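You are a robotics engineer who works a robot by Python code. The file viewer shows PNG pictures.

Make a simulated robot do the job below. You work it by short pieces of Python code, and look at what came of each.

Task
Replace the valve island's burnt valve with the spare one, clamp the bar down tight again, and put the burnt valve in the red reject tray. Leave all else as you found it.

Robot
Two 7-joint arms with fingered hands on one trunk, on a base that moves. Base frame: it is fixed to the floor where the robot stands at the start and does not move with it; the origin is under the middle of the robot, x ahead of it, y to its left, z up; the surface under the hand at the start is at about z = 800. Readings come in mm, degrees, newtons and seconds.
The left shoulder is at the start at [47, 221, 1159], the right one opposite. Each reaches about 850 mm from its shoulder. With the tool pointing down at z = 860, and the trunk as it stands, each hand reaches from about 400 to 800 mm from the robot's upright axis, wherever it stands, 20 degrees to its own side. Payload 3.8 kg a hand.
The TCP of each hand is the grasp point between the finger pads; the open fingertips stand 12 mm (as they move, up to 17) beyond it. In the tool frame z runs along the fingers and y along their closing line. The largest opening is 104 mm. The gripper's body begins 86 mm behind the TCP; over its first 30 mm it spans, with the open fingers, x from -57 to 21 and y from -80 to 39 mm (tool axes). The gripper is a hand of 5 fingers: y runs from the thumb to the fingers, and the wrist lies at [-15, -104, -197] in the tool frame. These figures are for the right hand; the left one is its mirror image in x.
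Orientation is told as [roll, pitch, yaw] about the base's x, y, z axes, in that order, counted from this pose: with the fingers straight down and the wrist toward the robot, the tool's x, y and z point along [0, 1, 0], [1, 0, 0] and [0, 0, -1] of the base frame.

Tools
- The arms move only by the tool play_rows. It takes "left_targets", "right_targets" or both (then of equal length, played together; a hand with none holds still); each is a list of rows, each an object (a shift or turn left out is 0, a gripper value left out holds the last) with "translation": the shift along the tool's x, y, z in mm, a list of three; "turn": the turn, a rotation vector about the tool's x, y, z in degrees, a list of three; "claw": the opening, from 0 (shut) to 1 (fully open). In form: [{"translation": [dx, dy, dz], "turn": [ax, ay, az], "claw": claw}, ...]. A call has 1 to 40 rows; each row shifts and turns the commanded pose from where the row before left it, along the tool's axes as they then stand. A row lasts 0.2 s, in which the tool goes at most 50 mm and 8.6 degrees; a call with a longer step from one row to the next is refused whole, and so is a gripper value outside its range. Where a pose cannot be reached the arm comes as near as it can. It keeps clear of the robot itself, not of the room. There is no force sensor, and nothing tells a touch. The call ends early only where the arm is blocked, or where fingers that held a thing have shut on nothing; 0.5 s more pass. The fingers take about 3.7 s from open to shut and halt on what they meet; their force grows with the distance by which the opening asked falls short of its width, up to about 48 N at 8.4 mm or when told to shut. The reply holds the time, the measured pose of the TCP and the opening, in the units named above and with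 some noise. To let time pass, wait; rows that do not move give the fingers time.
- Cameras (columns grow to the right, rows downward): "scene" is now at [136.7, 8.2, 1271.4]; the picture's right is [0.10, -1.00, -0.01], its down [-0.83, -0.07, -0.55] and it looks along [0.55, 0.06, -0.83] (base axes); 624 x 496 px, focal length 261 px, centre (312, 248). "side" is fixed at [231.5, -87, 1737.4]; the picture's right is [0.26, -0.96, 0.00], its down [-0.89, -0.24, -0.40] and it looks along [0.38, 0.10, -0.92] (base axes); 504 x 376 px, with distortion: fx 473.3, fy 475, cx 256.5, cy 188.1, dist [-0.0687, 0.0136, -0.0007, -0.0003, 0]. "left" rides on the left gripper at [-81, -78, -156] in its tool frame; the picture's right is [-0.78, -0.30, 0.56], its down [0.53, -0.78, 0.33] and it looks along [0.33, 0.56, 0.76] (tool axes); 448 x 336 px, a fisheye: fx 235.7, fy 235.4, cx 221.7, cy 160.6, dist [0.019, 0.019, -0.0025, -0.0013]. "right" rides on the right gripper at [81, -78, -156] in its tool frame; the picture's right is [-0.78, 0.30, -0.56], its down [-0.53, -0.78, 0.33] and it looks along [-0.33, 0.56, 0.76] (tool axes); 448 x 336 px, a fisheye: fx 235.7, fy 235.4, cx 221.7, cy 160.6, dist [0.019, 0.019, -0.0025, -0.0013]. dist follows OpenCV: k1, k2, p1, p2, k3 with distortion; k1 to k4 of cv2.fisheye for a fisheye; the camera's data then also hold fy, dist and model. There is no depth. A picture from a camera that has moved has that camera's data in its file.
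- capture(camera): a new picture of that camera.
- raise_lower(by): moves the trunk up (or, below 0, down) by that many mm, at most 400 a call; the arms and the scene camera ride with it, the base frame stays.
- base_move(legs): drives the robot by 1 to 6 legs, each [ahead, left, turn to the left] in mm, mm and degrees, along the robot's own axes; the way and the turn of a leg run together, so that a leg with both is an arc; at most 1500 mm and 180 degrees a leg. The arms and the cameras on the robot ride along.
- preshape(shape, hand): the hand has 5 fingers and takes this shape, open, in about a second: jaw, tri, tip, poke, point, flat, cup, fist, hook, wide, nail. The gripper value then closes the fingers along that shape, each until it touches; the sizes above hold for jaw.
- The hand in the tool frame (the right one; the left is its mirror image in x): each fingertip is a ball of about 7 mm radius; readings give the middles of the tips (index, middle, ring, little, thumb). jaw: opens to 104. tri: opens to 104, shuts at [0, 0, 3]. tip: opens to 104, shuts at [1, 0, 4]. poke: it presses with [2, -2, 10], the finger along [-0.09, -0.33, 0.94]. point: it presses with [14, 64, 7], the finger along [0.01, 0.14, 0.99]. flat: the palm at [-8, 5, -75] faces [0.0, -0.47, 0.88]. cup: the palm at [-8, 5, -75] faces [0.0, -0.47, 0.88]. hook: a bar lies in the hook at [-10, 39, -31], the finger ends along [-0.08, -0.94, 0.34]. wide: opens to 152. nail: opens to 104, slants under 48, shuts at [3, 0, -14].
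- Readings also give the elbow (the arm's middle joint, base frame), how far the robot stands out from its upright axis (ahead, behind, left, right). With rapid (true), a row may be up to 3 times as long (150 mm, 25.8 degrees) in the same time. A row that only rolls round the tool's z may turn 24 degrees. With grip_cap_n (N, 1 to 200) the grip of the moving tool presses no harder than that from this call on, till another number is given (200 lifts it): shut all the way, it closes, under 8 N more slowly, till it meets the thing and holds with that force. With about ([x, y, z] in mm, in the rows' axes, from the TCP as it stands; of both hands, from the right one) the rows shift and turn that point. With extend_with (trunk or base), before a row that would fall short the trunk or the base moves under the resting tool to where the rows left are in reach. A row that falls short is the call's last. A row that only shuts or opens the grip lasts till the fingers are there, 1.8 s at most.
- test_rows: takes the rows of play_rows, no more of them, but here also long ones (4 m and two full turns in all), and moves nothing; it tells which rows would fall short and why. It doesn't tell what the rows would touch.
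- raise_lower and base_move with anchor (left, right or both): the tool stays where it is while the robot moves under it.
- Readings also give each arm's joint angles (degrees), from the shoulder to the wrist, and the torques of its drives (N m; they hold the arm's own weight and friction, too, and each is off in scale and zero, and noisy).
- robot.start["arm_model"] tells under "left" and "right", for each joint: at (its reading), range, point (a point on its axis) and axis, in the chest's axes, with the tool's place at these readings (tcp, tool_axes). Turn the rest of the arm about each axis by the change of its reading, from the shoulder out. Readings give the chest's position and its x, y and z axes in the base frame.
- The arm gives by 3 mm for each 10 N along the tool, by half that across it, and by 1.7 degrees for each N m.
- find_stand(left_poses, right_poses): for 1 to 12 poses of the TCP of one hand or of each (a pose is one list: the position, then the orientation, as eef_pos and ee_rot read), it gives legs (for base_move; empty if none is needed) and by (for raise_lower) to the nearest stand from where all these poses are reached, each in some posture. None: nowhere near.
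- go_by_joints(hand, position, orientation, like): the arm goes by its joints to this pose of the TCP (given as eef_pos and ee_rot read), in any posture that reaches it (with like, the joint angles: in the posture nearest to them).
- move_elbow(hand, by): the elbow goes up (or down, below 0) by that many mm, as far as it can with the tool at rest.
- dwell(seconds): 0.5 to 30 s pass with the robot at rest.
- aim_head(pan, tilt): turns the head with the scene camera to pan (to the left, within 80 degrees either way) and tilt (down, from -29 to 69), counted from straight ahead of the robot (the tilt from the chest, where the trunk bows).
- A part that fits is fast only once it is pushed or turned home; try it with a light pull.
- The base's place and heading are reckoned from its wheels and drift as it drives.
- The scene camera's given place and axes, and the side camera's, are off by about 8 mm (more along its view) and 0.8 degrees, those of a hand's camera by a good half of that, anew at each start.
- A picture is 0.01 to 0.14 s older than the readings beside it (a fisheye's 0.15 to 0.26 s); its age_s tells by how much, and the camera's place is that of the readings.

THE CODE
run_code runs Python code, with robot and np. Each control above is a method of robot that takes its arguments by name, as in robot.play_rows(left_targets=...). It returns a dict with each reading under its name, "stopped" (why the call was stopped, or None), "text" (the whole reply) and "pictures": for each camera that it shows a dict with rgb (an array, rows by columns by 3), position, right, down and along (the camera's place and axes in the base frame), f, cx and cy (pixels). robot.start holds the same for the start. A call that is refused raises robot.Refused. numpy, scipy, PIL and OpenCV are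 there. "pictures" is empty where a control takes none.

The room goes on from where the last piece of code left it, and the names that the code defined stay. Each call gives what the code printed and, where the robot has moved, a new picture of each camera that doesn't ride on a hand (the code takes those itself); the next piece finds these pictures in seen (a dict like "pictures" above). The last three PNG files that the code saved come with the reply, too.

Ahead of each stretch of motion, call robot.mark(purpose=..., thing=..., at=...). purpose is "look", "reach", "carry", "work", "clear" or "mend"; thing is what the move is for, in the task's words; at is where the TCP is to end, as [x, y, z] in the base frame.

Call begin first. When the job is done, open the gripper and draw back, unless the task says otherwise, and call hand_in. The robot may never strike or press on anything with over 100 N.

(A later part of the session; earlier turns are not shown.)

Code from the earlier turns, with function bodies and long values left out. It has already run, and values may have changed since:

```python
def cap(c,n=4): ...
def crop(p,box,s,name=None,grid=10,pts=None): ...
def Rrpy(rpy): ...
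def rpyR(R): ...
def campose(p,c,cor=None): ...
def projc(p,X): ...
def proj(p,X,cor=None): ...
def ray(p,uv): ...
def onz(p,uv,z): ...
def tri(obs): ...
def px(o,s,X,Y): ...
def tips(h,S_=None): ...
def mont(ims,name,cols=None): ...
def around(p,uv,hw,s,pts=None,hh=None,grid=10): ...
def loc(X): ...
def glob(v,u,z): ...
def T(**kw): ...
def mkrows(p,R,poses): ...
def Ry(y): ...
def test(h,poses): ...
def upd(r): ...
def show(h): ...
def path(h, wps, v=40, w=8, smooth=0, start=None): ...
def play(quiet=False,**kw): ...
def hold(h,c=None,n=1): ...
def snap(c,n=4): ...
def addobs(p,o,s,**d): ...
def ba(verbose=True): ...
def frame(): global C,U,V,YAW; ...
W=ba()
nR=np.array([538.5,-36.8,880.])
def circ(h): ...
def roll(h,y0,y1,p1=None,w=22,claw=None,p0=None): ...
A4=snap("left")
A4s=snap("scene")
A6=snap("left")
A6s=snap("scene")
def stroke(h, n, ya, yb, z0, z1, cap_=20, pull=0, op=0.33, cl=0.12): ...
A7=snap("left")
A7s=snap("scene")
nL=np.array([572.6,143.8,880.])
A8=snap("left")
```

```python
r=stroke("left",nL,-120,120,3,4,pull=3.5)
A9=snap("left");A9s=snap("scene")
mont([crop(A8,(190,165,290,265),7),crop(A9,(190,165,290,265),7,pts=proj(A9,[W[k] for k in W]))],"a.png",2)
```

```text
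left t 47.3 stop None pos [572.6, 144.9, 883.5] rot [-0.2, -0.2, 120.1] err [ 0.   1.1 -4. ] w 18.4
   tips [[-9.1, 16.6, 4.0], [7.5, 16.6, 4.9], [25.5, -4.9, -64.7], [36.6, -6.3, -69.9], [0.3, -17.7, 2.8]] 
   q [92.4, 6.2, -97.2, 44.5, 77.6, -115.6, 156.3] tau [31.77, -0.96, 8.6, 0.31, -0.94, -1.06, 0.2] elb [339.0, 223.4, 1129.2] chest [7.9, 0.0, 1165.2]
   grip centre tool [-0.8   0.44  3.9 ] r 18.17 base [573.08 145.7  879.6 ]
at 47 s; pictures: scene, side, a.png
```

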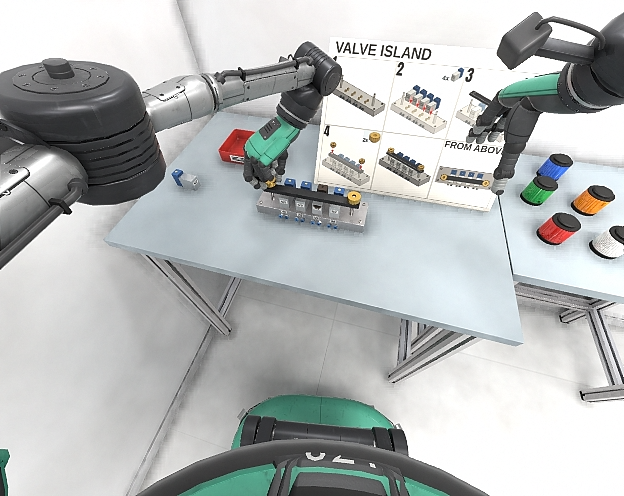

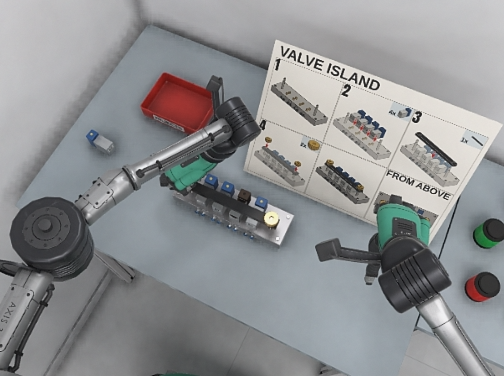

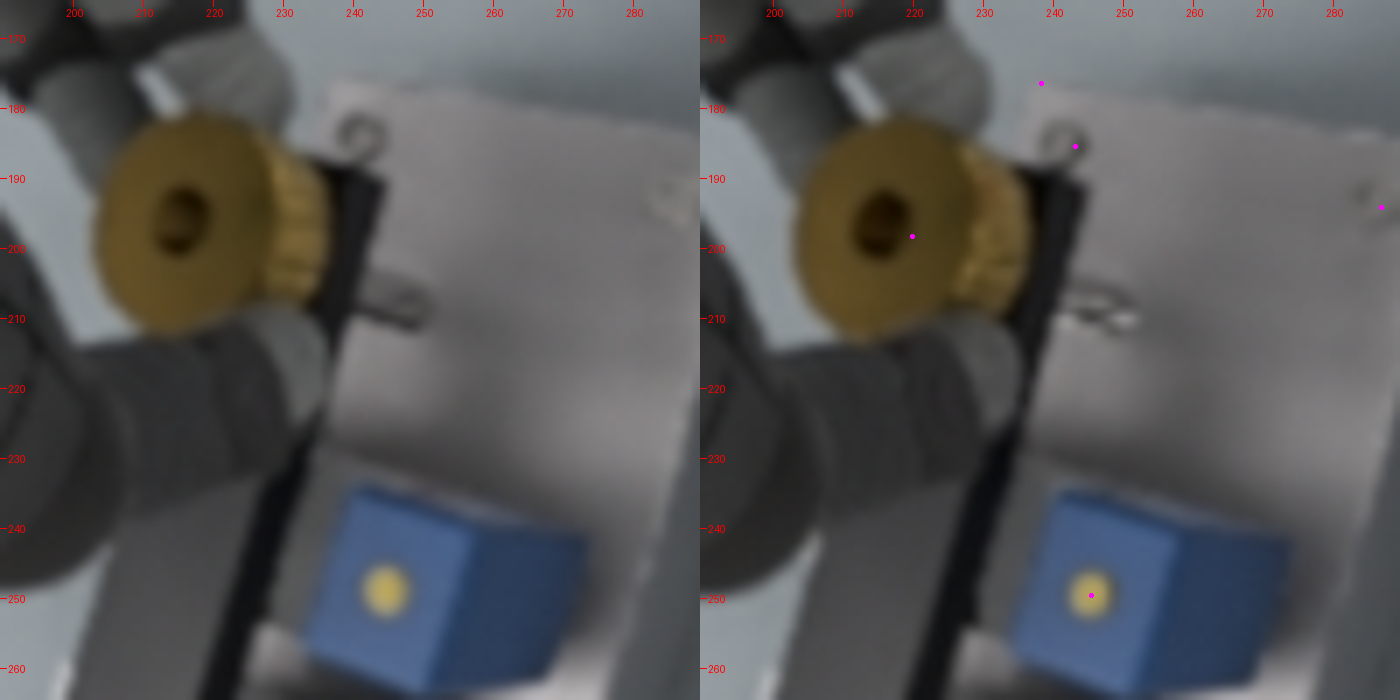

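```python
r=stroke("left",nL,-120,120,3.3,4.2,pull=5)
A10=snap("left");A10s=snap("scene")
mont([crop(A9,(190,165,290,265),7),crop(A10,(190,165,290,265),7,pts=proj(A10,[W[k] for k in W])),crop(A4s,(254,165,290,200),18),crop(A10s,(254,165,290,200),18)],"a.png",2)
```

```text
left t 55.6 stop None pos [570.7, 143.7, 887.8] rot [-0.2, 0.1, 119.9] err [-1.9 -0.1 -1.4] w 21.4
   tips [[-8.9, 17.2, 3.3], [9.5, 16.2, 2.6], [25.5, -4.9, -64.7], [36.7, -5.3, -70.6], [-2.0, -17.7, 2.1]] 
   q [93.5, 6.5, -98.8, 45.4, 79.8, -115.0, 156.8] tau [25.53, -0.59, 6.75, -0.25, -0.53, -0.92, 0.05] elb [336.6, 223.3, 1133.8] chest [7.4, -0.1, 1164.4]
   grip centre tool [-0.57  0.72  2.67] r 18.47 base [570.85 144.6  885.13]
at 56 s; pictures: scene, side, a.png
```

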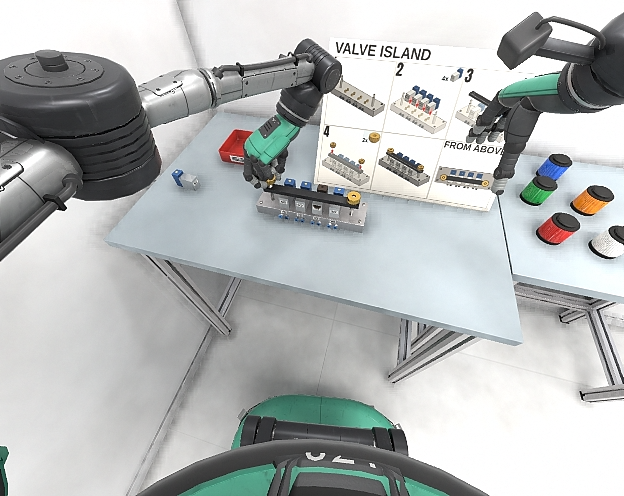

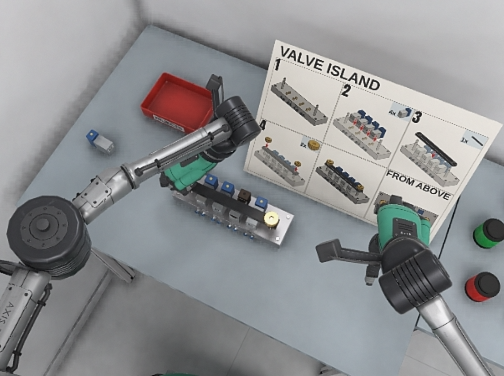

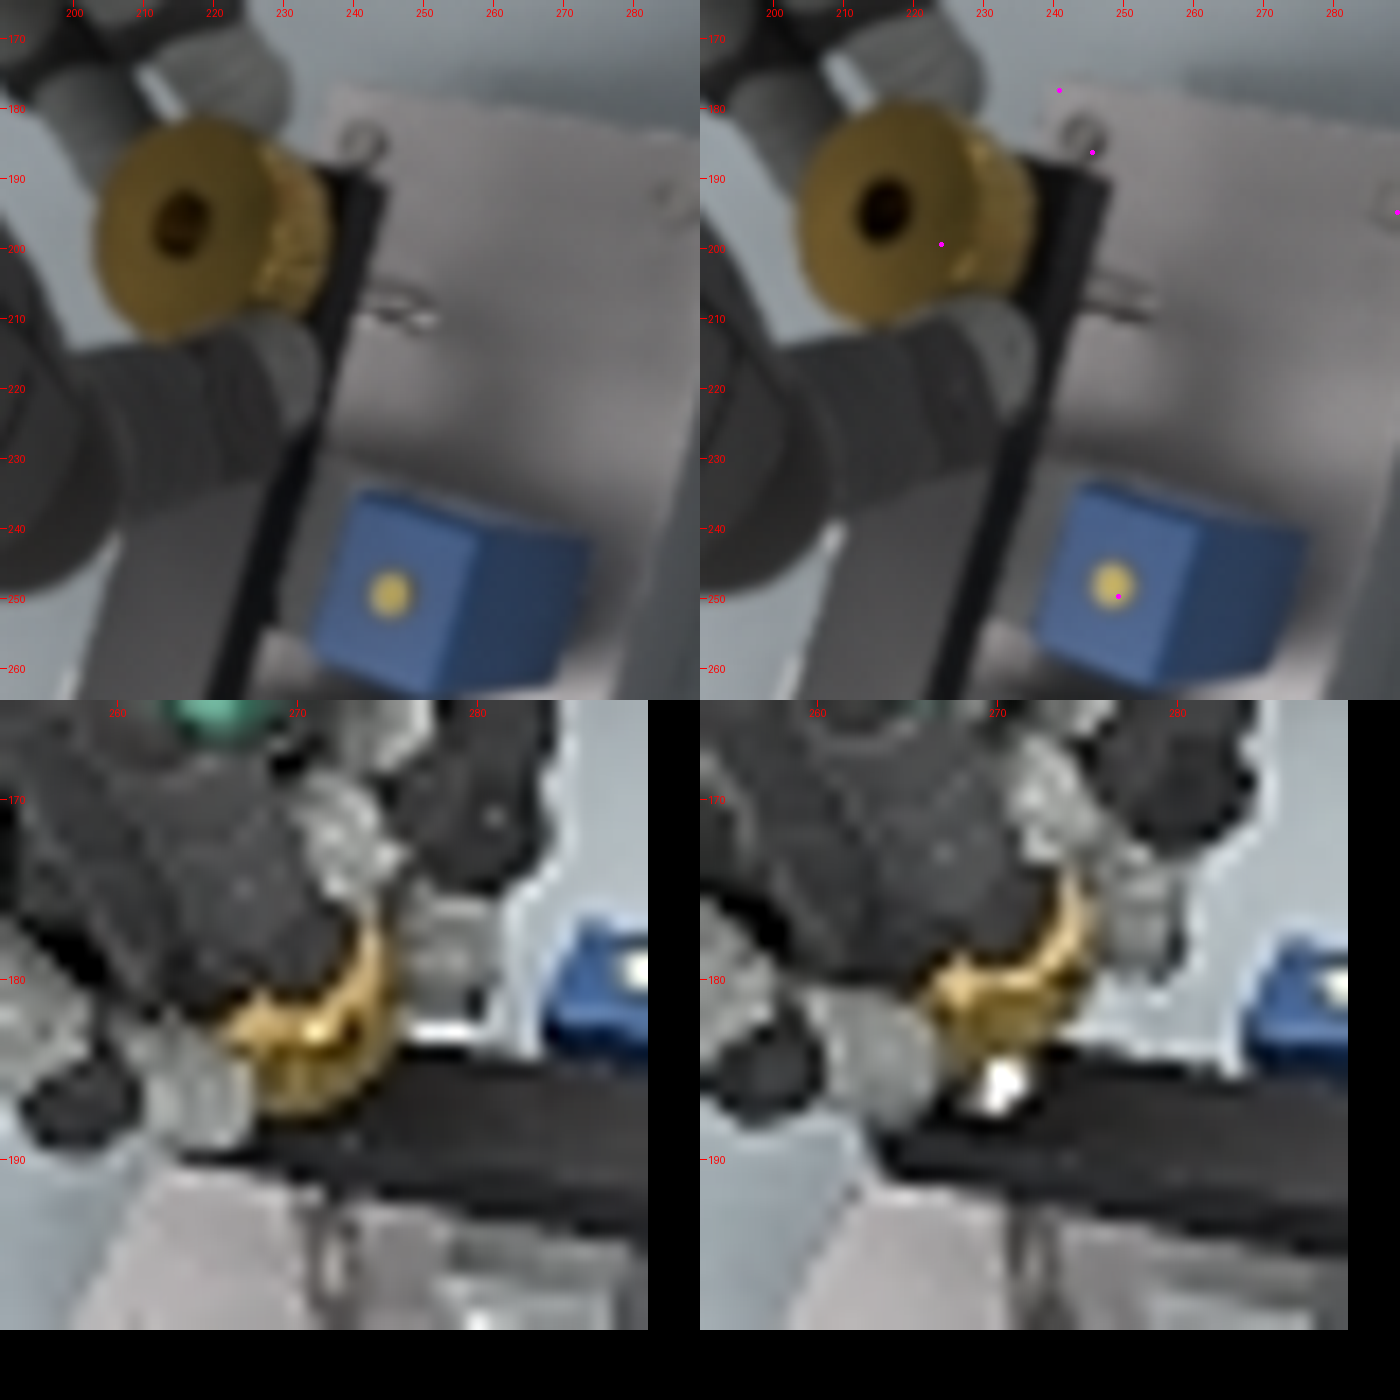

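```python
parkL=glob(-85,150,812.5)
robot.mark(purpose="carry",thing="left thumb nut to the table",at=parkL.tolist())
up=nL+[0,0,32]
rows=path("left",[(up,Ry(120))],v=10)
rows+=path("left",[(parkL+[0,0,70],Ry(10)),(parkL+[0,0,14],Ry(-10))],v=30,smooth=.8,start=rows[-1])
rows+=[(parkL+[0,0,z],Ry(-10),.12) for z in (7,3,0,0,0)]
r=play(left=rows);circ("left")
B1=snap("left");B1s=snap("scene")
crop(B1,(150,40,400,260),5,"a.png",pts=proj(B1,[W[k] for k in W]))
crop(B1s,(200,160,330,260),9,"b.png")
```

```text
left t 61.1 stop None pos [500.2, 216.3, 811.7] rot [-0.3, -0.1, -9.9] err [-0.44 -0.53 -0.8 ] w 21.2
   tips [[-8.6, 17.6, 4.4], [9.0, 15.7, 3.0], [25.5, -4.9, -64.7], [36.7, -5.3, -70.6], [-0.1, -18.1, 2.8]] 
   q [103.5, 62.3, -123.4, 114.7, 41.5, -41.6, 68.7] tau [15.19, -1.12, 9.2, 1.49, -0.42, 0.23, 0.1] elb [207.2, 467.5, 1160.6] chest [7.3, -0.2, 1163.7]
   grip centre tool [-1.55  0.42  3.4 ] r 18.57 base [500.35 214.68 808.31]
at 61 s; pictures: scene, side, a.png, b.png
```

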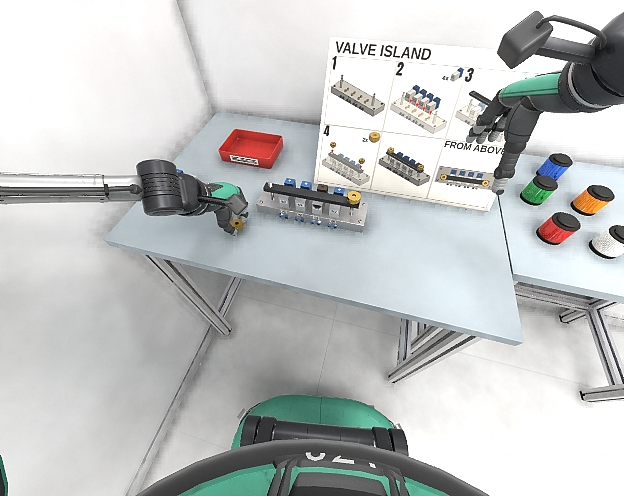

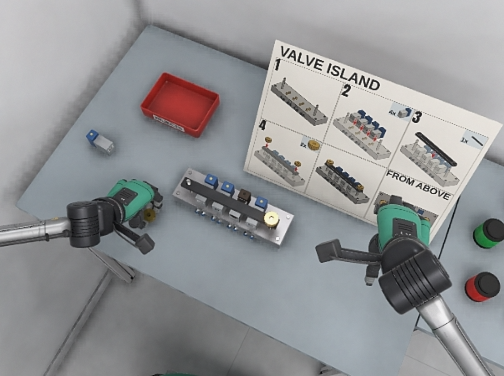

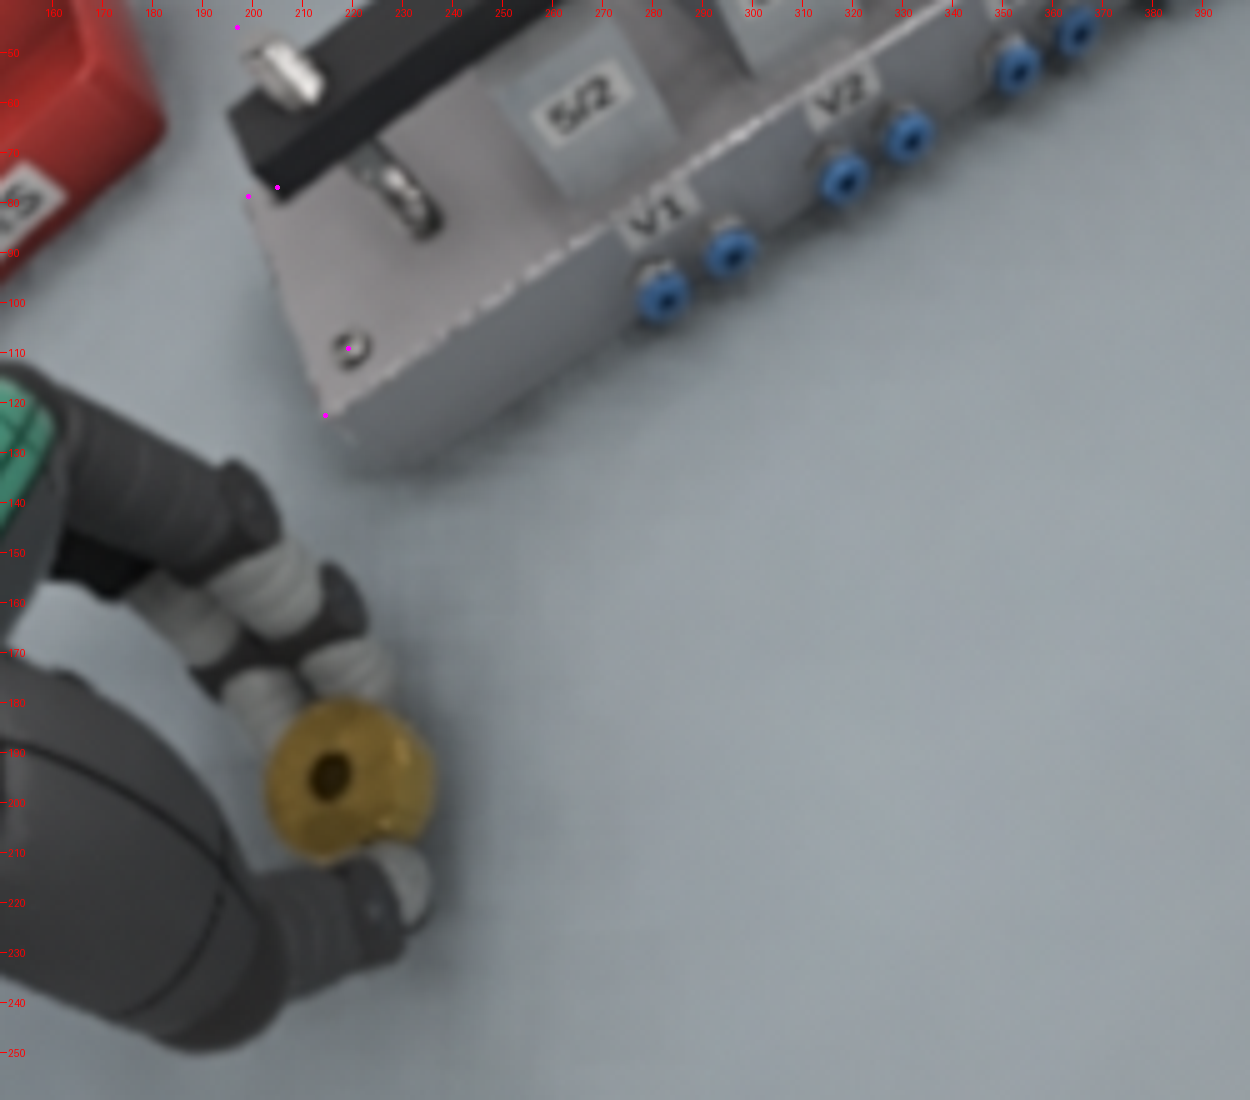

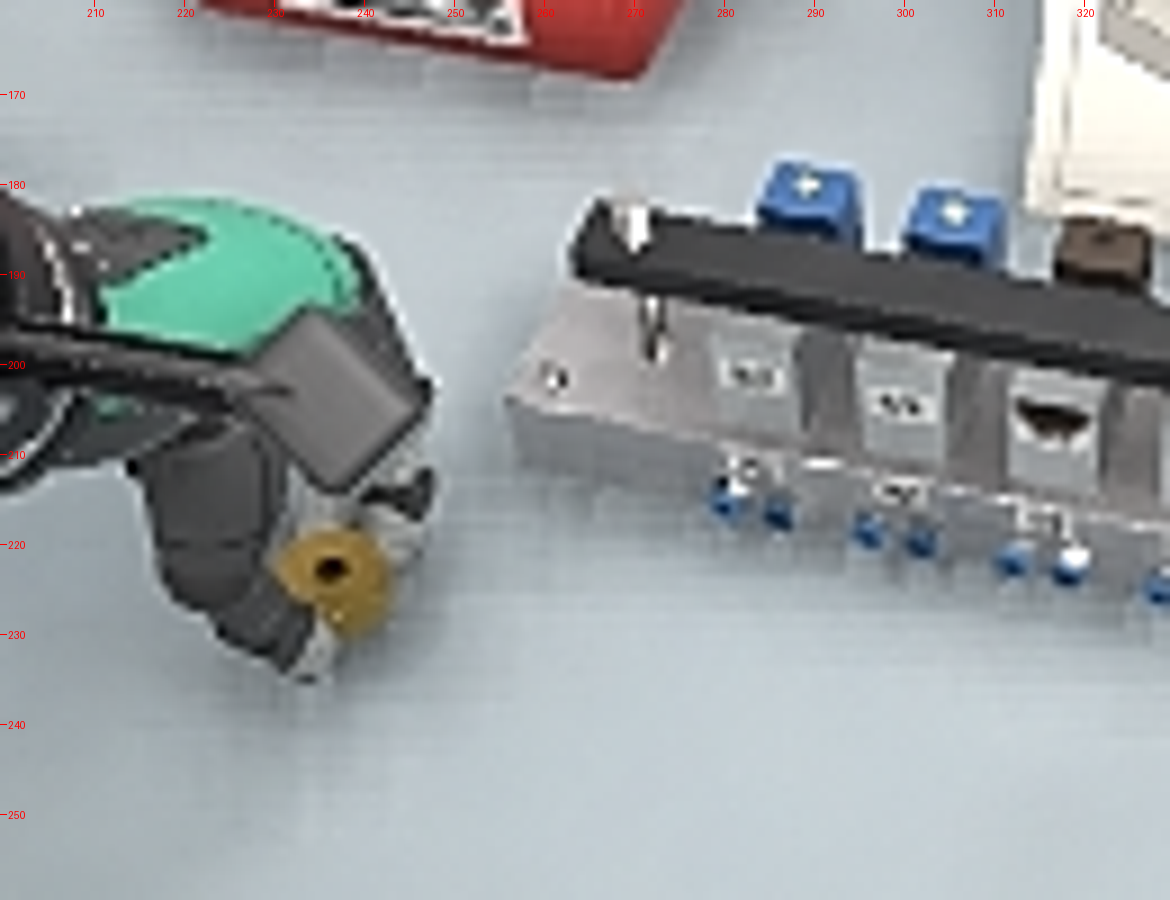

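```python
parkL=parkL-[0,0,1.5]
r=play(left=[(parkL,Ry(-10),.12)])
robot.mark(purpose="clear",thing="left thumb nut",at=(parkL+[0,0,95]).tolist())
rows=hold("left",.40);rows+=path("left",[(parkL+[0,0,95],Ry(-10),.44)],v=30,start=rows[-1])
r=play(left=rows)
for h in ["left","right"]:
    for sg in [1,-1]:
        print(h,sg,test(h,[(nR,Ry(sg*a)) for a in range(0,180,10)]).split("\n")[0][:200])
```

```text
left t 61.6 stop None pos [500.5, 216.2, 811.6] rot [-0.3, -0.2, -9.9] err [-0.14 -0.63  0.6 ] w 21.3
   tips [[-8.6, 17.6, 4.4], [8.7, 15.5, 1.7], [25.5, -4.9, -64.7], [36.7, -5.3, -70.6], [-0.1, -18.1, 2.8]] 
   q [103.4, 62.3, -123.4, 114.7, 41.3, -41.6, 68.8] tau [13.85, -2.45, 8.01, 0.68, -0.22, 0.22, 0.03] elb [207.2, 467.5, 1160.6] chest [7.1, -0.2, 1163.7]
left t 64.6 stop None pos [501.9, 216.9, 903.9] rot [0.1, 0.0, -9.9] err [ 1.26  0.07 -2.1 ] w 44.2
   tips [[-8.8, 30.5, 3.9], [8.5, 30.0, 4.6], [25.5, -7.0, -54.4], [36.3, -7.7, -61.8], [-0.4, -29.3, 3.1]] 
   q [114.3, 67.1, -119.5, 120.4, 57.1, -50.2, 57.0] tau [15.68, -3.86, 11.04, -0.1, -0.53, 0.39, 0.06] elb [180.0, 479.6, 1188.8] chest [6.5, 0.2, 1166.6]
left 1 left hand would fall short: row 12, 13, 14, 15, 16, 17, 18 (row 12: joint 2, 6 at its end (1 is at the shoulder); short by 1.0 mm and 9.0 degrees; no clear posture reaches the last pose from here; it 
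left -1 left hand would fall short: row 16, 17, 18 (row 16: the arm is stretched; short by 1.0 mm and 8.0 degrees; the last pose is in reach with the trunk moved by -100.0 mm; with extend_with the robot looks
right 1 right hand would fall short: row 7, 8, 9, 10, 11, 12, 13, 14, 15, 16, 17, 18 (row 7: joint 7 at its end (1 is at the shoulder); short by 0.0 mm and 7.0 degrees; the last pose is in reach with the trun
right -1 right hand would fall short: row 16, 17, 18 (row 16: joint 6 at its end (1 is at the shoulder); short by 2.0 mm and 10.0 degrees; the last pose is in reach with the trunk moved by -50.0 mm; with exten
at 65 s; pictures: scene, side
```

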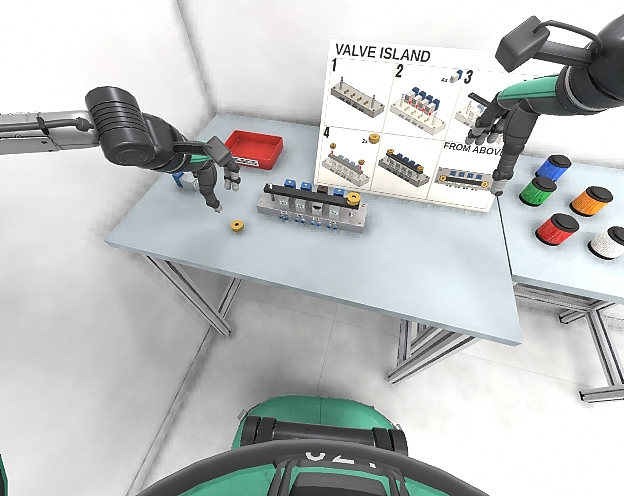

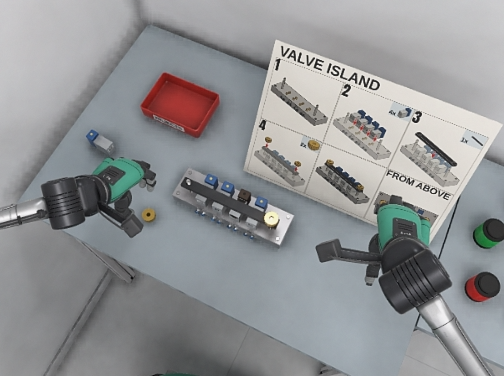

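```python
B2=snap("left")
robot.mark(purpose="reach",thing="right thumb nut of the bar",at=nR.tolist())
upd(robot.preshape(shape="tri",hand="right"))
rows=path("right",[(nR+[0,0,26],Ry(-135),.44)]);rows+=[rows[-1]]*2
r=play(right=rows)
C1=snap("right");C1s=snap("scene")
crop(C1,(110,90,320,290),6.5,"a.png",pts=proj(C1,np.r_[tips("right"),[W[k] for k in W]]))
```

```text
right t 69.9 stop None pos [539.3, -34.7, 906.3] rot [0.0, -0.1, -135.1] err [0.8 2.1 0.3] w 45.1
   tips [[8.0, 29.7, 4.2], [-9.3, 29.6, 4.1], [-25.8, -7.4, -54.7], [-36.7, -7.7, -61.0], [-0.5, -30.5, 3.3]] 
   q [99.4, -16.2, -124.8, 22.6, -62.9, 115.5, -11.0] tau [15.9, -0.71, 1.91, -3.64, -0.2, 0.64, -0.01] elb [322.3, -117.2, 1147.8] chest [8.0, 1.2, 1163.1]
at 70 s; pictures: scene, side, a.png
```

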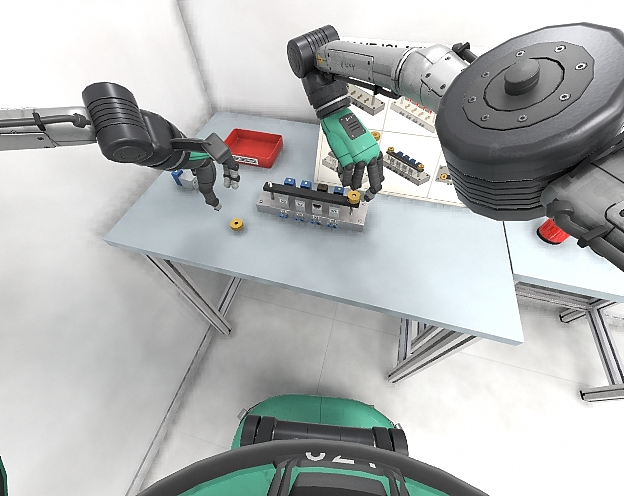

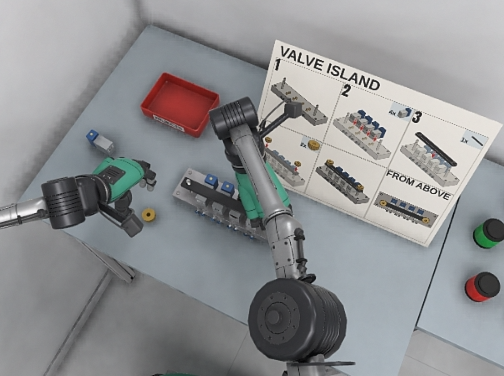

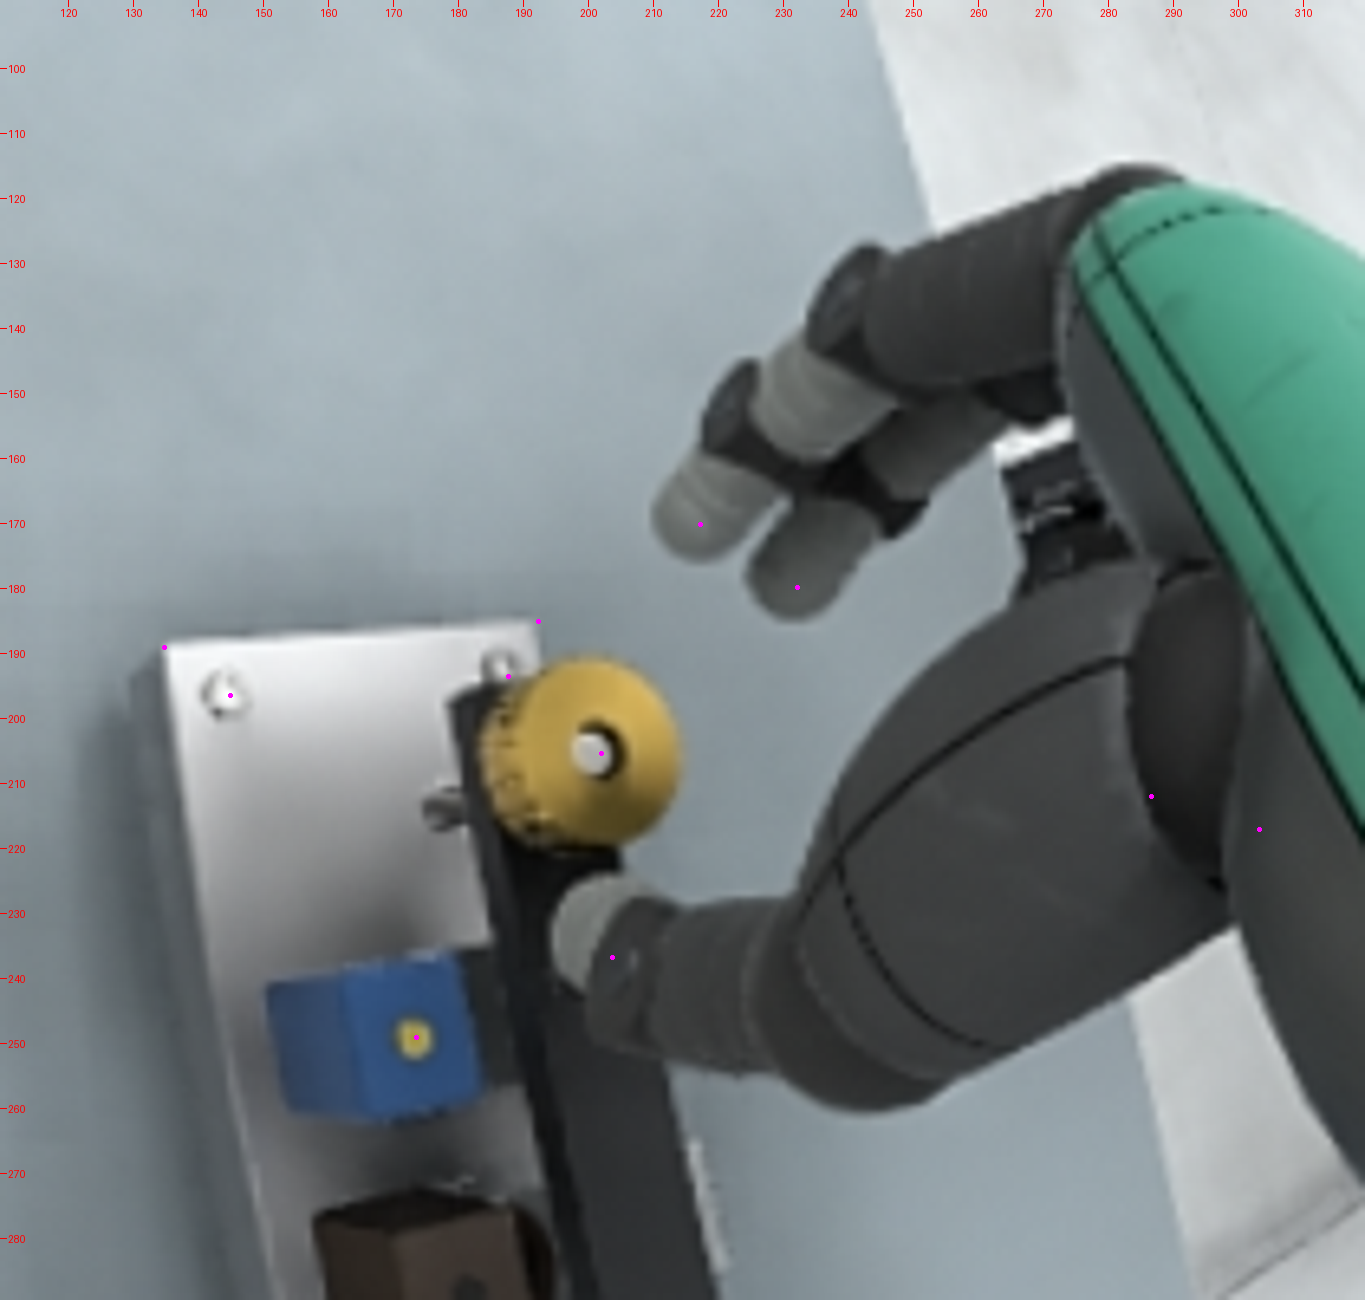

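```python
nR=np.array([538.4,-37.6,877.7])
r=play(right=path("right",[(nR,Ry(-135))],v=12)+[(nR,Ry(-135),.12)]*2,grip_cap_n=30);circ("right")
C2=snap("right")
robot.mark(purpose="work",thing="unscrew the right thumb nut",at=nR.tolist())
r=play(right=roll("right",-135,48,p1=nR+[0,0,.6],w=18)+[(nR+[0,0,.6],Ry(48),.12)]);circ("right")
C3=snap("right")
mont([crop(p,(130,130,270,270),5,pts=proj(p,[W[k] for k in W])) for p in (C2,C3)],"a.png")
print(r["text"])
```

```text
right t 72.8 stop None pos [538.3, -37.6, 880.1] rot [0.1, -0.1, -135.0] err [-0.1  0.   2.4] w 16.3
   tips [[8.7, 14.7, 3.4], [-9.6, 15.8, 3.3], [-24.4, -5.9, -62.2], [-36.6, -7.5, -67.9], [0.2, -18.2, 3.3]] 
   q [95.1, -18.2, -126.1, 17.5, -64.6, 114.1, -13.1] tau [16.19, -0.46, 1.62, -3.04, -0.03, 1.14, 0.02] elb [315.2, -109.2, 1130.8] chest [8.3, 1.3, 1163.1]
   grip centre tool [-1.38 -0.24  3.33] r 18.03 base [537.5  -36.46 876.76]
right t 75.6 stop None pos [538.1, -36.3, 879.8] rot [-0.2, -0.3, 48.4] err [-0.3  1.3  1.5] w 16.7
   tips [[8.7, 14.7, 3.4], [-9.2, 16.3, 3.9], [-25.3, -4.0, -65.9], [-36.9, -4.6, -70.6], [0.4, -18.3, 2.3]] 
   q [110.8, 35.3, -120.1, 98.8, -94.8, 30.5, -160.3] tau [14.02, 0.19, 7.48, -2.36, -0.29, -0.61, 0.01] elb [296.1, -369.0, 1203.0] chest [7.7, 1.1, 1163.2]
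   grip centre tool [-1.66 -0.24  3.2 ] r 18.18 base [539.2  -37.57 876.6 ]
t: 75.6
left_eef_pos: [501.8, 217.0, 903.9]
left_ee_rot: [0.1, -0.1, -9.9]
left_grip_width: 44.2
left_shape: tri
left_fingertips: [[-8.8, 30.5, 3.9], [8.5, 30.0, 4.6], [25.5, -7.0, -54.4], [36.3, -7.7, -61.8], [-0.4, -29.3, 3.1]]
left_joint angles: [116.3, 67.0, -121.0, 120.7, 57.7, -50.1, 57.2]
left_joint torques: [16.32, -4.1, 10.81, 0.07, -0.65, 0.33, 0.08]
left_elbow: [180.0, 479.6, 1188.8]
right_eef_pos: [538.1, -36.3, 879.8]
right_ee_rot: [-0.2, -0.3, 48.4]
right_grip_width: 16.7
right_shape: tri
right_fingertips: [[8.7, 14.7, 3.4], [-9.2, 16.3, 3.9], [-25.3, -4.0, -65.9], [-36.9, -4.6, -70.6], [0.4, -18.3, 2.3]]
right_joint angles: [110.8, 35.3, -120.1, 98.8, -94.8, 30.5, -160.3]
right_joint torques: [14.02, 0.19, 7.48, -2.36, -0.29, -0.61, 0.01]
right_elbow: [296.1, -369.0, 1203.0]
right joints allow a turn about the tool's z of: [0.0, 0.0]
trunk travel left (down, up): [-236.0, 221.0]
robot x, y, heading: [-0.6, -0.5, 0.1]
stands out: [599.0, 316.0, 554.0, 446.0]
chest position: [7.7, 1.1, 1163.2]
chest axes: [[0.9917, -0.0001, -0.1286], [0.0001, 1.0, -0.0001], [0.1286, 0.0001, 0.9917]]
head pan, tilt: [5.6, 49.0]
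at 76 s; pictures: scene, side, a.png
```

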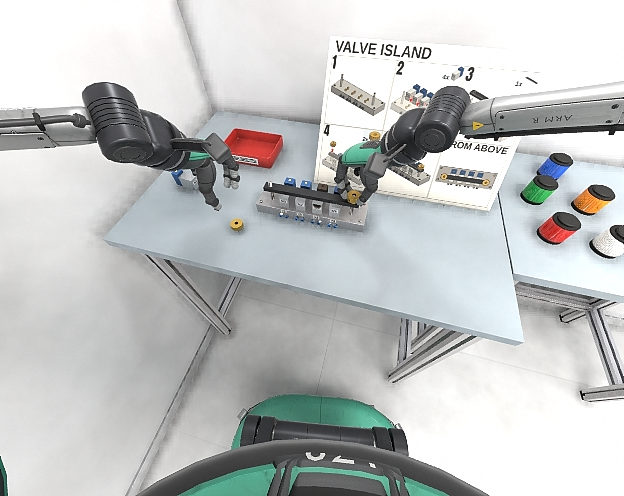

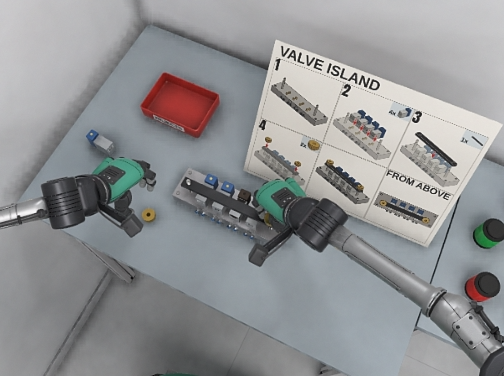

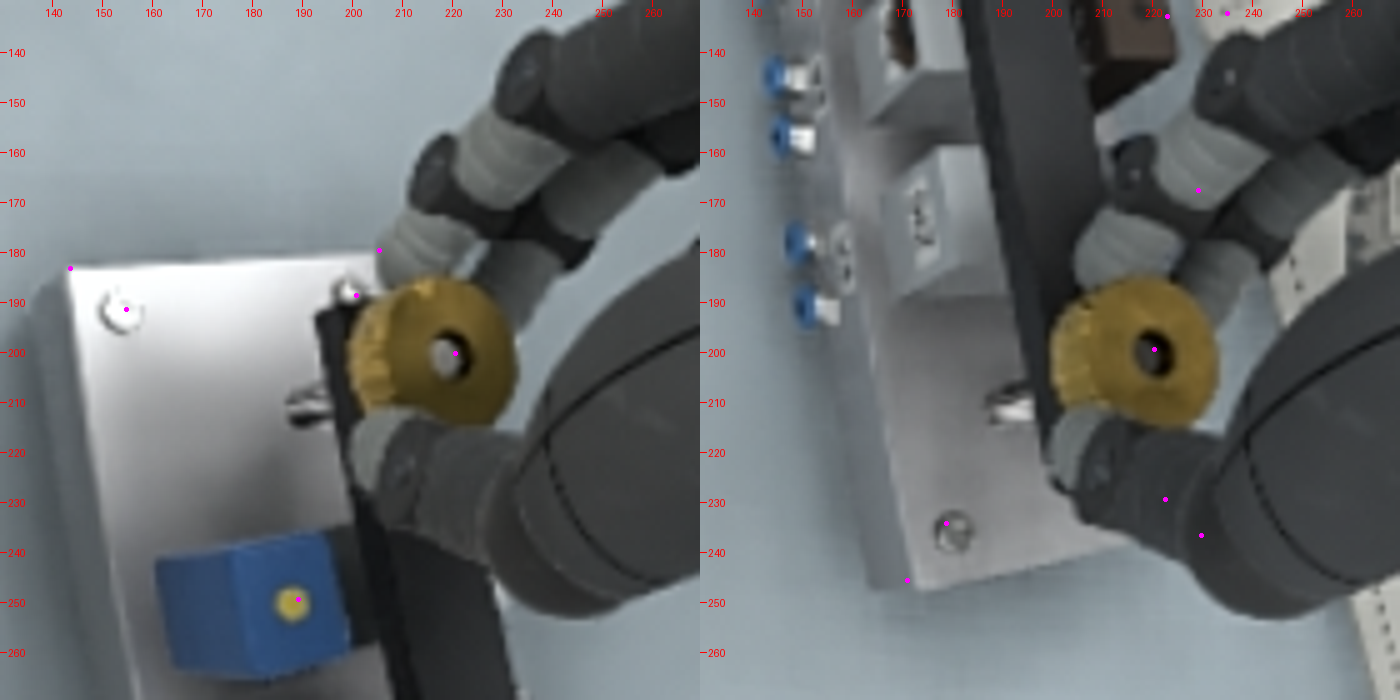

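```python
print(test("right",[(nR,Ry(a)) for a in range(48,130,5)]).split("\n")[0])
print(test("right",roll("right",48,-132)+roll("right",-132,48)+roll("right",48,-132)+roll("right",-132,48)).split("\n")[0])
```

```text
right hand would fall short: row 3, 4, 5, 6, 7, 8, 9, 10, 11, 12, 13, 14, 15, 16, 17 (row 3: joint 7 at its end (1 is at the shoulder); short by 1.0 mm and 5.0 degrees; another posture of the arm reaches the last pose; with extend_with the robot looks for a place from which the rows are in reach)
every row is in reach
at 76 s; pictures: scene, side
```

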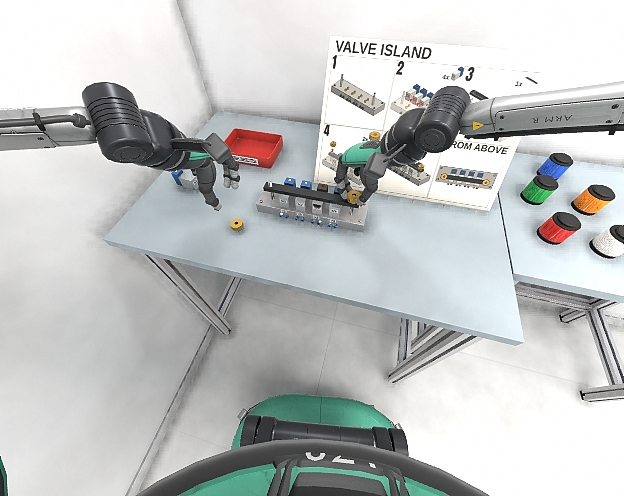

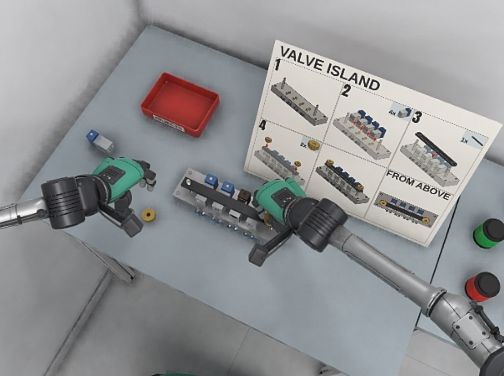

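```python
nR=np.array([538.4,-37.8,876.])
robot.mark(purpose="work",thing="unscrew the right thumb nut",at=(nR+[0,0,2.5]).tolist())
pics=[]
for i in range(1,4):
    r=stroke("right",nR,-132,48,.62*i,.62*(i+1))
    pics.append(snap("right"))
    if r["stopped"] or "short" in r["text"]:break
mont([crop(p,(170,160,260,250),6,pts=proj(p,[W[k] for k in W])) for p in pics],"a.png")
```

```text
right t 82.5 stop None pos [537.6, -37.7, 879.0] rot [0.0, 0.0, 48.4] err [-0.8   0.1   1.76] w 17.6
   tips [[9.2, 16.1, 3.6], [-9.2, 16.3, 3.9], [-25.3, -4.0, -65.9], [-37.3, -5.4, -69.7], [0.3, -18.5, 3.3]] 
   q [108.7, 35.9, -117.8, 98.3, -95.5, 31.9, -161.3] tau [14.13, -0.49, 8.41, -1.52, -0.08, -1.09, -0.02] elb [297.0, -370.3, 1193.3] chest [6.2, -0.7, 1164.0]
   grip centre tool [-0.18  0.07  3.6 ] r 18.57 base [537.78 -37.77 875.4 ]
right t 89.1 stop None pos [539.5, -35.9, 878.5] rot [-0.1, 0.1, 48.4] err [1.1  1.9  0.64] w 17.5
   tips [[10.2, 16.0, 4.8], [-9.7, 16.7, 4.2], [-25.3, -4.0, -65.9], [-37.3, -5.4, -69.7], [0.3, -18.5, 3.3]] 
   q [108.4, 36.1, -117.2, 98.4, -95.6, 32.5, -161.5] tau [15.23, 0.25, 9.16, -2.86, -0.39, -1.28, -0.02] elb [296.1, -371.3, 1192.8] chest [5.9, -0.7, 1163.6]
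   grip centre tool [-0.31  0.35  4.1 ] r 18.86 base [539.96 -35.86 874.4 ]
right t 95.8 stop None pos [536.5, -36.3, 880.1] rot [-0.2, -0.3, 48.1] err [-1.9   1.5   1.62] w 20.9
   tips [[9.1, 17.1, 3.5], [-8.5, 16.9, 3.6], [-25.5, -4.2, -65.2], [-37.3, -6.7, -70.6], [0.3, -18.5, 3.3]] 
   q [108.9, 36.2, -117.5, 98.9, -96.4, 32.4, -160.4] tau [15.12, -0.26, 9.35, -2.74, -0.43, -1.03, 0.05] elb [293.0, -371.6, 1192.4] chest [7.3, 0.4, 1163.6]
   grip centre tool [0.49 0.34 3.47] r 18.84 base [536.38 -35.71 876.63]
at 96 s; pictures: scene, side, a.png
```

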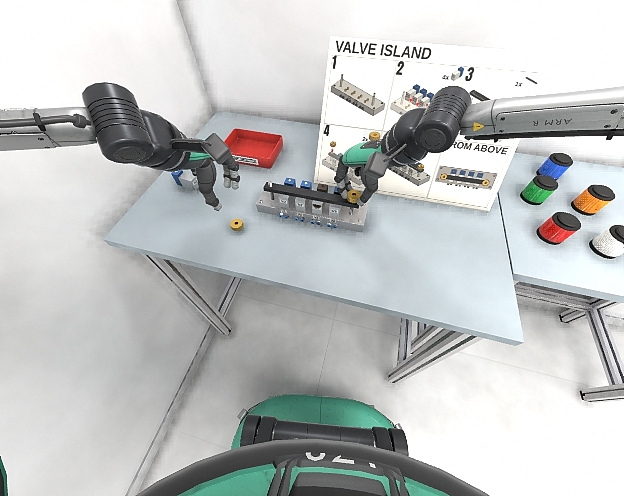

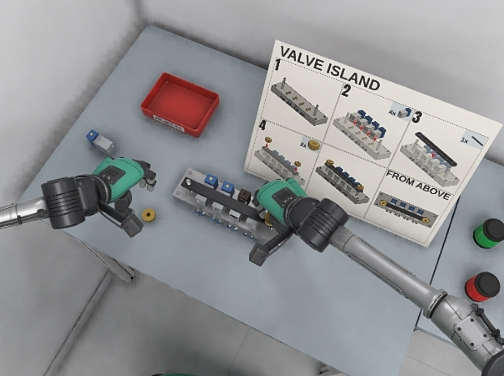

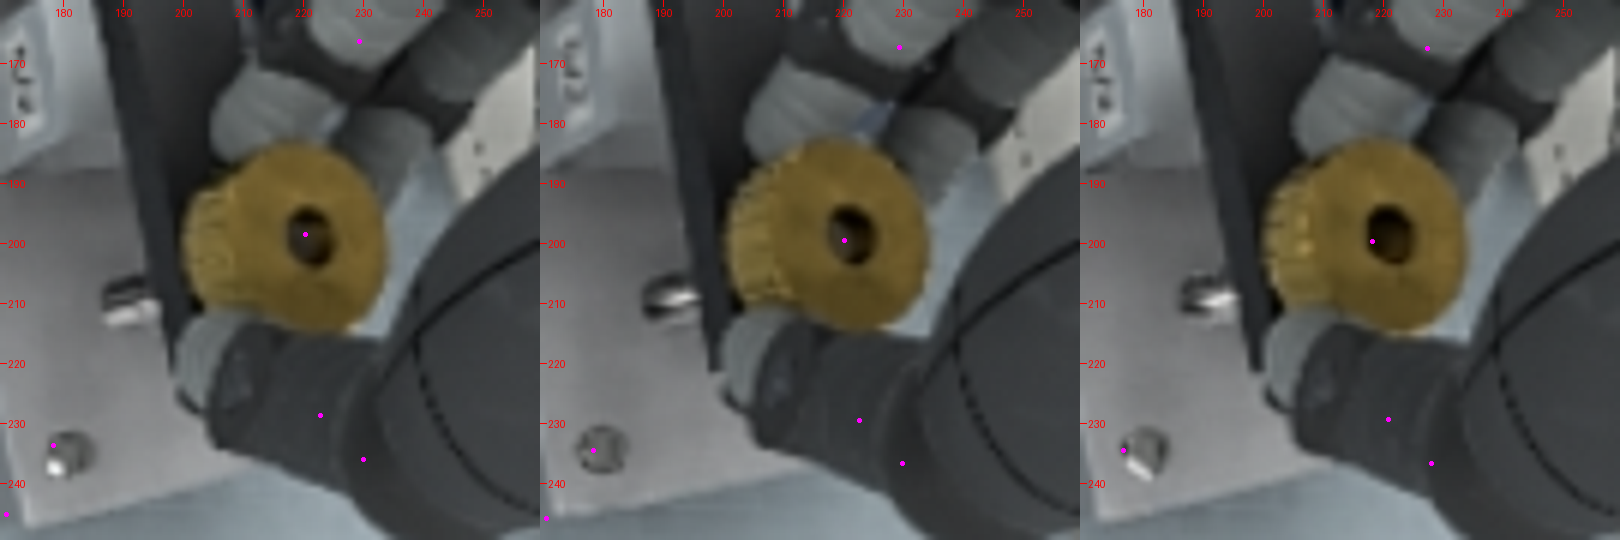

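```python
pics=[]
robot.mark(purpose="work",thing="unscrew the right thumb nut",at=(nR+[0,0,8.5]).tolist())
for i in range(4,7):
    r=stroke("right",nR,-132,48,.62*i,.62*(i+1),pull=4.5 if i==6 else 0)
    pics.append(snap("right"))
    if r["stopped"] or "short" in r["text"]:break
mont([crop(p,(170,160,260,250),6,pts=proj(p,[W[k] for k in W])) for p in pics],"a.png")
```

```text
right t 102.5 stop None pos [536.7, -38.0, 880.4] rot [-0.1, 0.1, 48.1] err [-1.7 -0.2  1.3] w 21.1
   tips [[10.6, 15.4, 2.9], [-8.5, 16.9, 3.6], [-25.2, -4.0, -66.0], [-37.3, -6.7, -70.6], [0.9, -17.2, 1.9]] 
   q [109.8, 35.8, -118.3, 98.7, -95.0, 32.2, -160.8] tau [14.56, -0.52, 8.82, -2.47, -0.27, -1.15, 0.02] elb [295.5, -367.8, 1198.4] chest [7.1, 0.5, 1163.2]
   grip centre tool [-0.15  0.86  2.8 ] r 18.09 base [537.38 -37.47 877.6 ]
right t 109.5 stop None pos [535.9, -35.8, 881.5] rot [-0.1, -0.1, 48.1] err [-2.5   2.    1.78] w 20.2
   tips [[8.0, 16.1, 3.2], [-8.8, 18.4, 3.7], [-24.7, -4.6, -65.2], [-36.4, -5.4, -71.3], [0.0, -16.9, 2.5]] 
   q [110.3, 35.7, -119.3, 98.9, -95.2, 31.2, -160.3] tau [14.29, 0.11, 8.24, -2.92, -0.31, -1.04, 0.07] elb [295.2, -373.9, 1203.9] chest [7.7, 0.1, 1163.4]
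   grip centre tool [-2.6   1.2   3.13] r 18.28 base [538.64 -36.64 878.37]
right t 116.4 stop None pos [537.5, -37.2, 883.5] rot [-0.1, 0.5, 48.3] err [-0.9   0.6  -1.34] w 21.4
   tips [[8.9, 17.1, 2.8], [-10.1, 17.7, 2.3], [-25.1, -4.9, -66.2], [-36.4, -6.2, -70.1], [1.3, -17.9, 1.6]] 
   q [107.0, 37.2, -114.2, 98.7, -96.1, 35.2, -162.1] tau [18.02, -1.02, 12.16, -2.67, -0.43, -1.98, 0.1] elb [292.9, -378.0, 1189.1] chest [8.6, 0.3, 1161.2]
   grip centre tool [-1.12  0.95  2.23] r 19.01 base [538.96 -37.25 881.26]
at 116 s; pictures: scene, side, a.png
```

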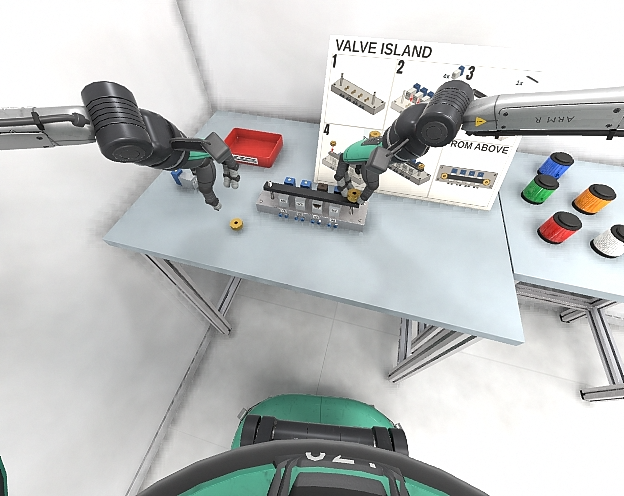

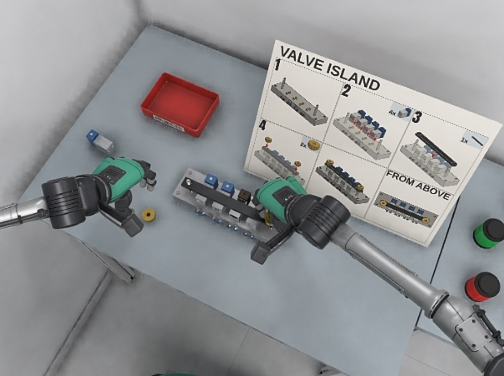

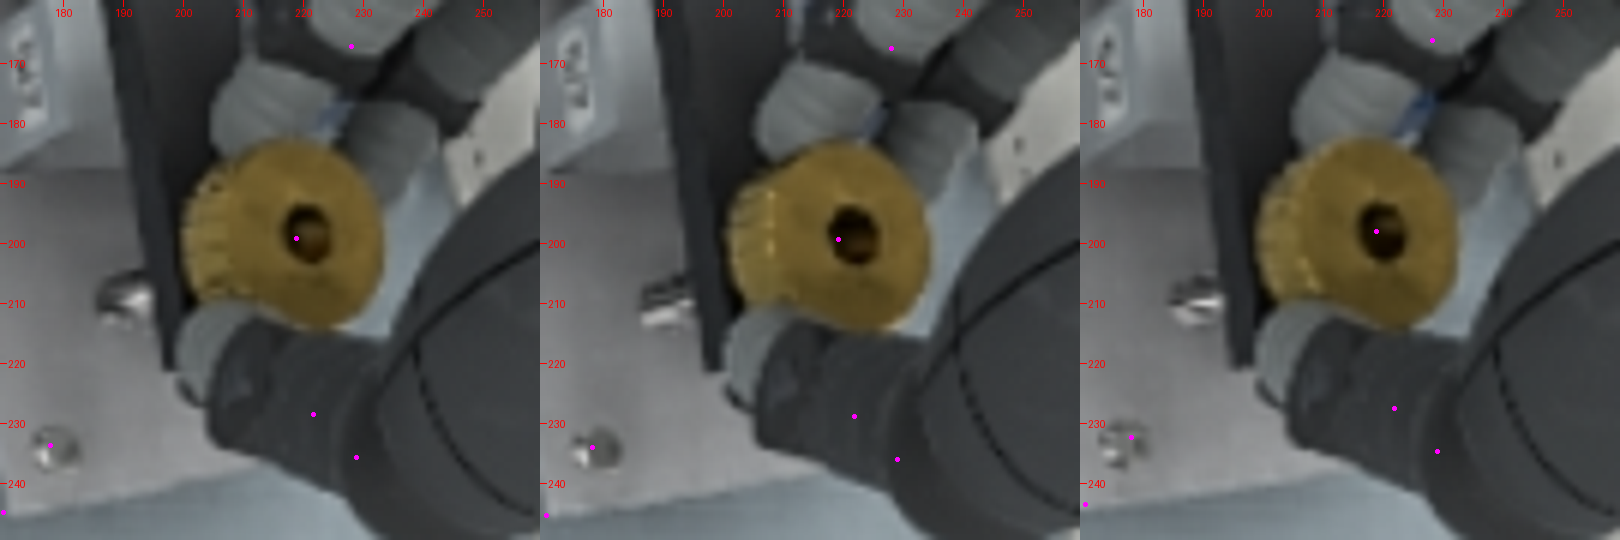

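```python
r=stroke("right",nR,-132,48,3.6,4.2,pull=4.8)
pics.append(snap("right"))
mont([crop(p,(170,160,260,250),6,pts=proj(p,[W[k] for k in W])) for p in pics[-2:]],"a.png")
```

```text
right t 123.4 stop None pos [537.0, -37.1, 883.5] rot [0.2, 0.3, 48.0] err [-1.4  0.7 -1.5] w 21.6
   tips [[9.2, 18.3, 3.1], [-8.9, 16.9, 3.0], [-24.9, -5.2, -65.7], [-36.1, -5.4, -69.8], [1.4, -17.1, 2.2]] 
   q [109.8, 36.1, -118.1, 99.0, -95.0, 32.5, -160.8] tau [17.74, 0.28, 10.51, -2.99, -0.45, -1.38, 0.01] elb [295.5, -371.7, 1197.8] chest [8.9, 0.9, 1163.4]
   grip centre tool [1.4  1.46 2.77] r 18.56 base [536.92 -35.08 880.73]
at 123 s; pictures: scene, side, a.png
```

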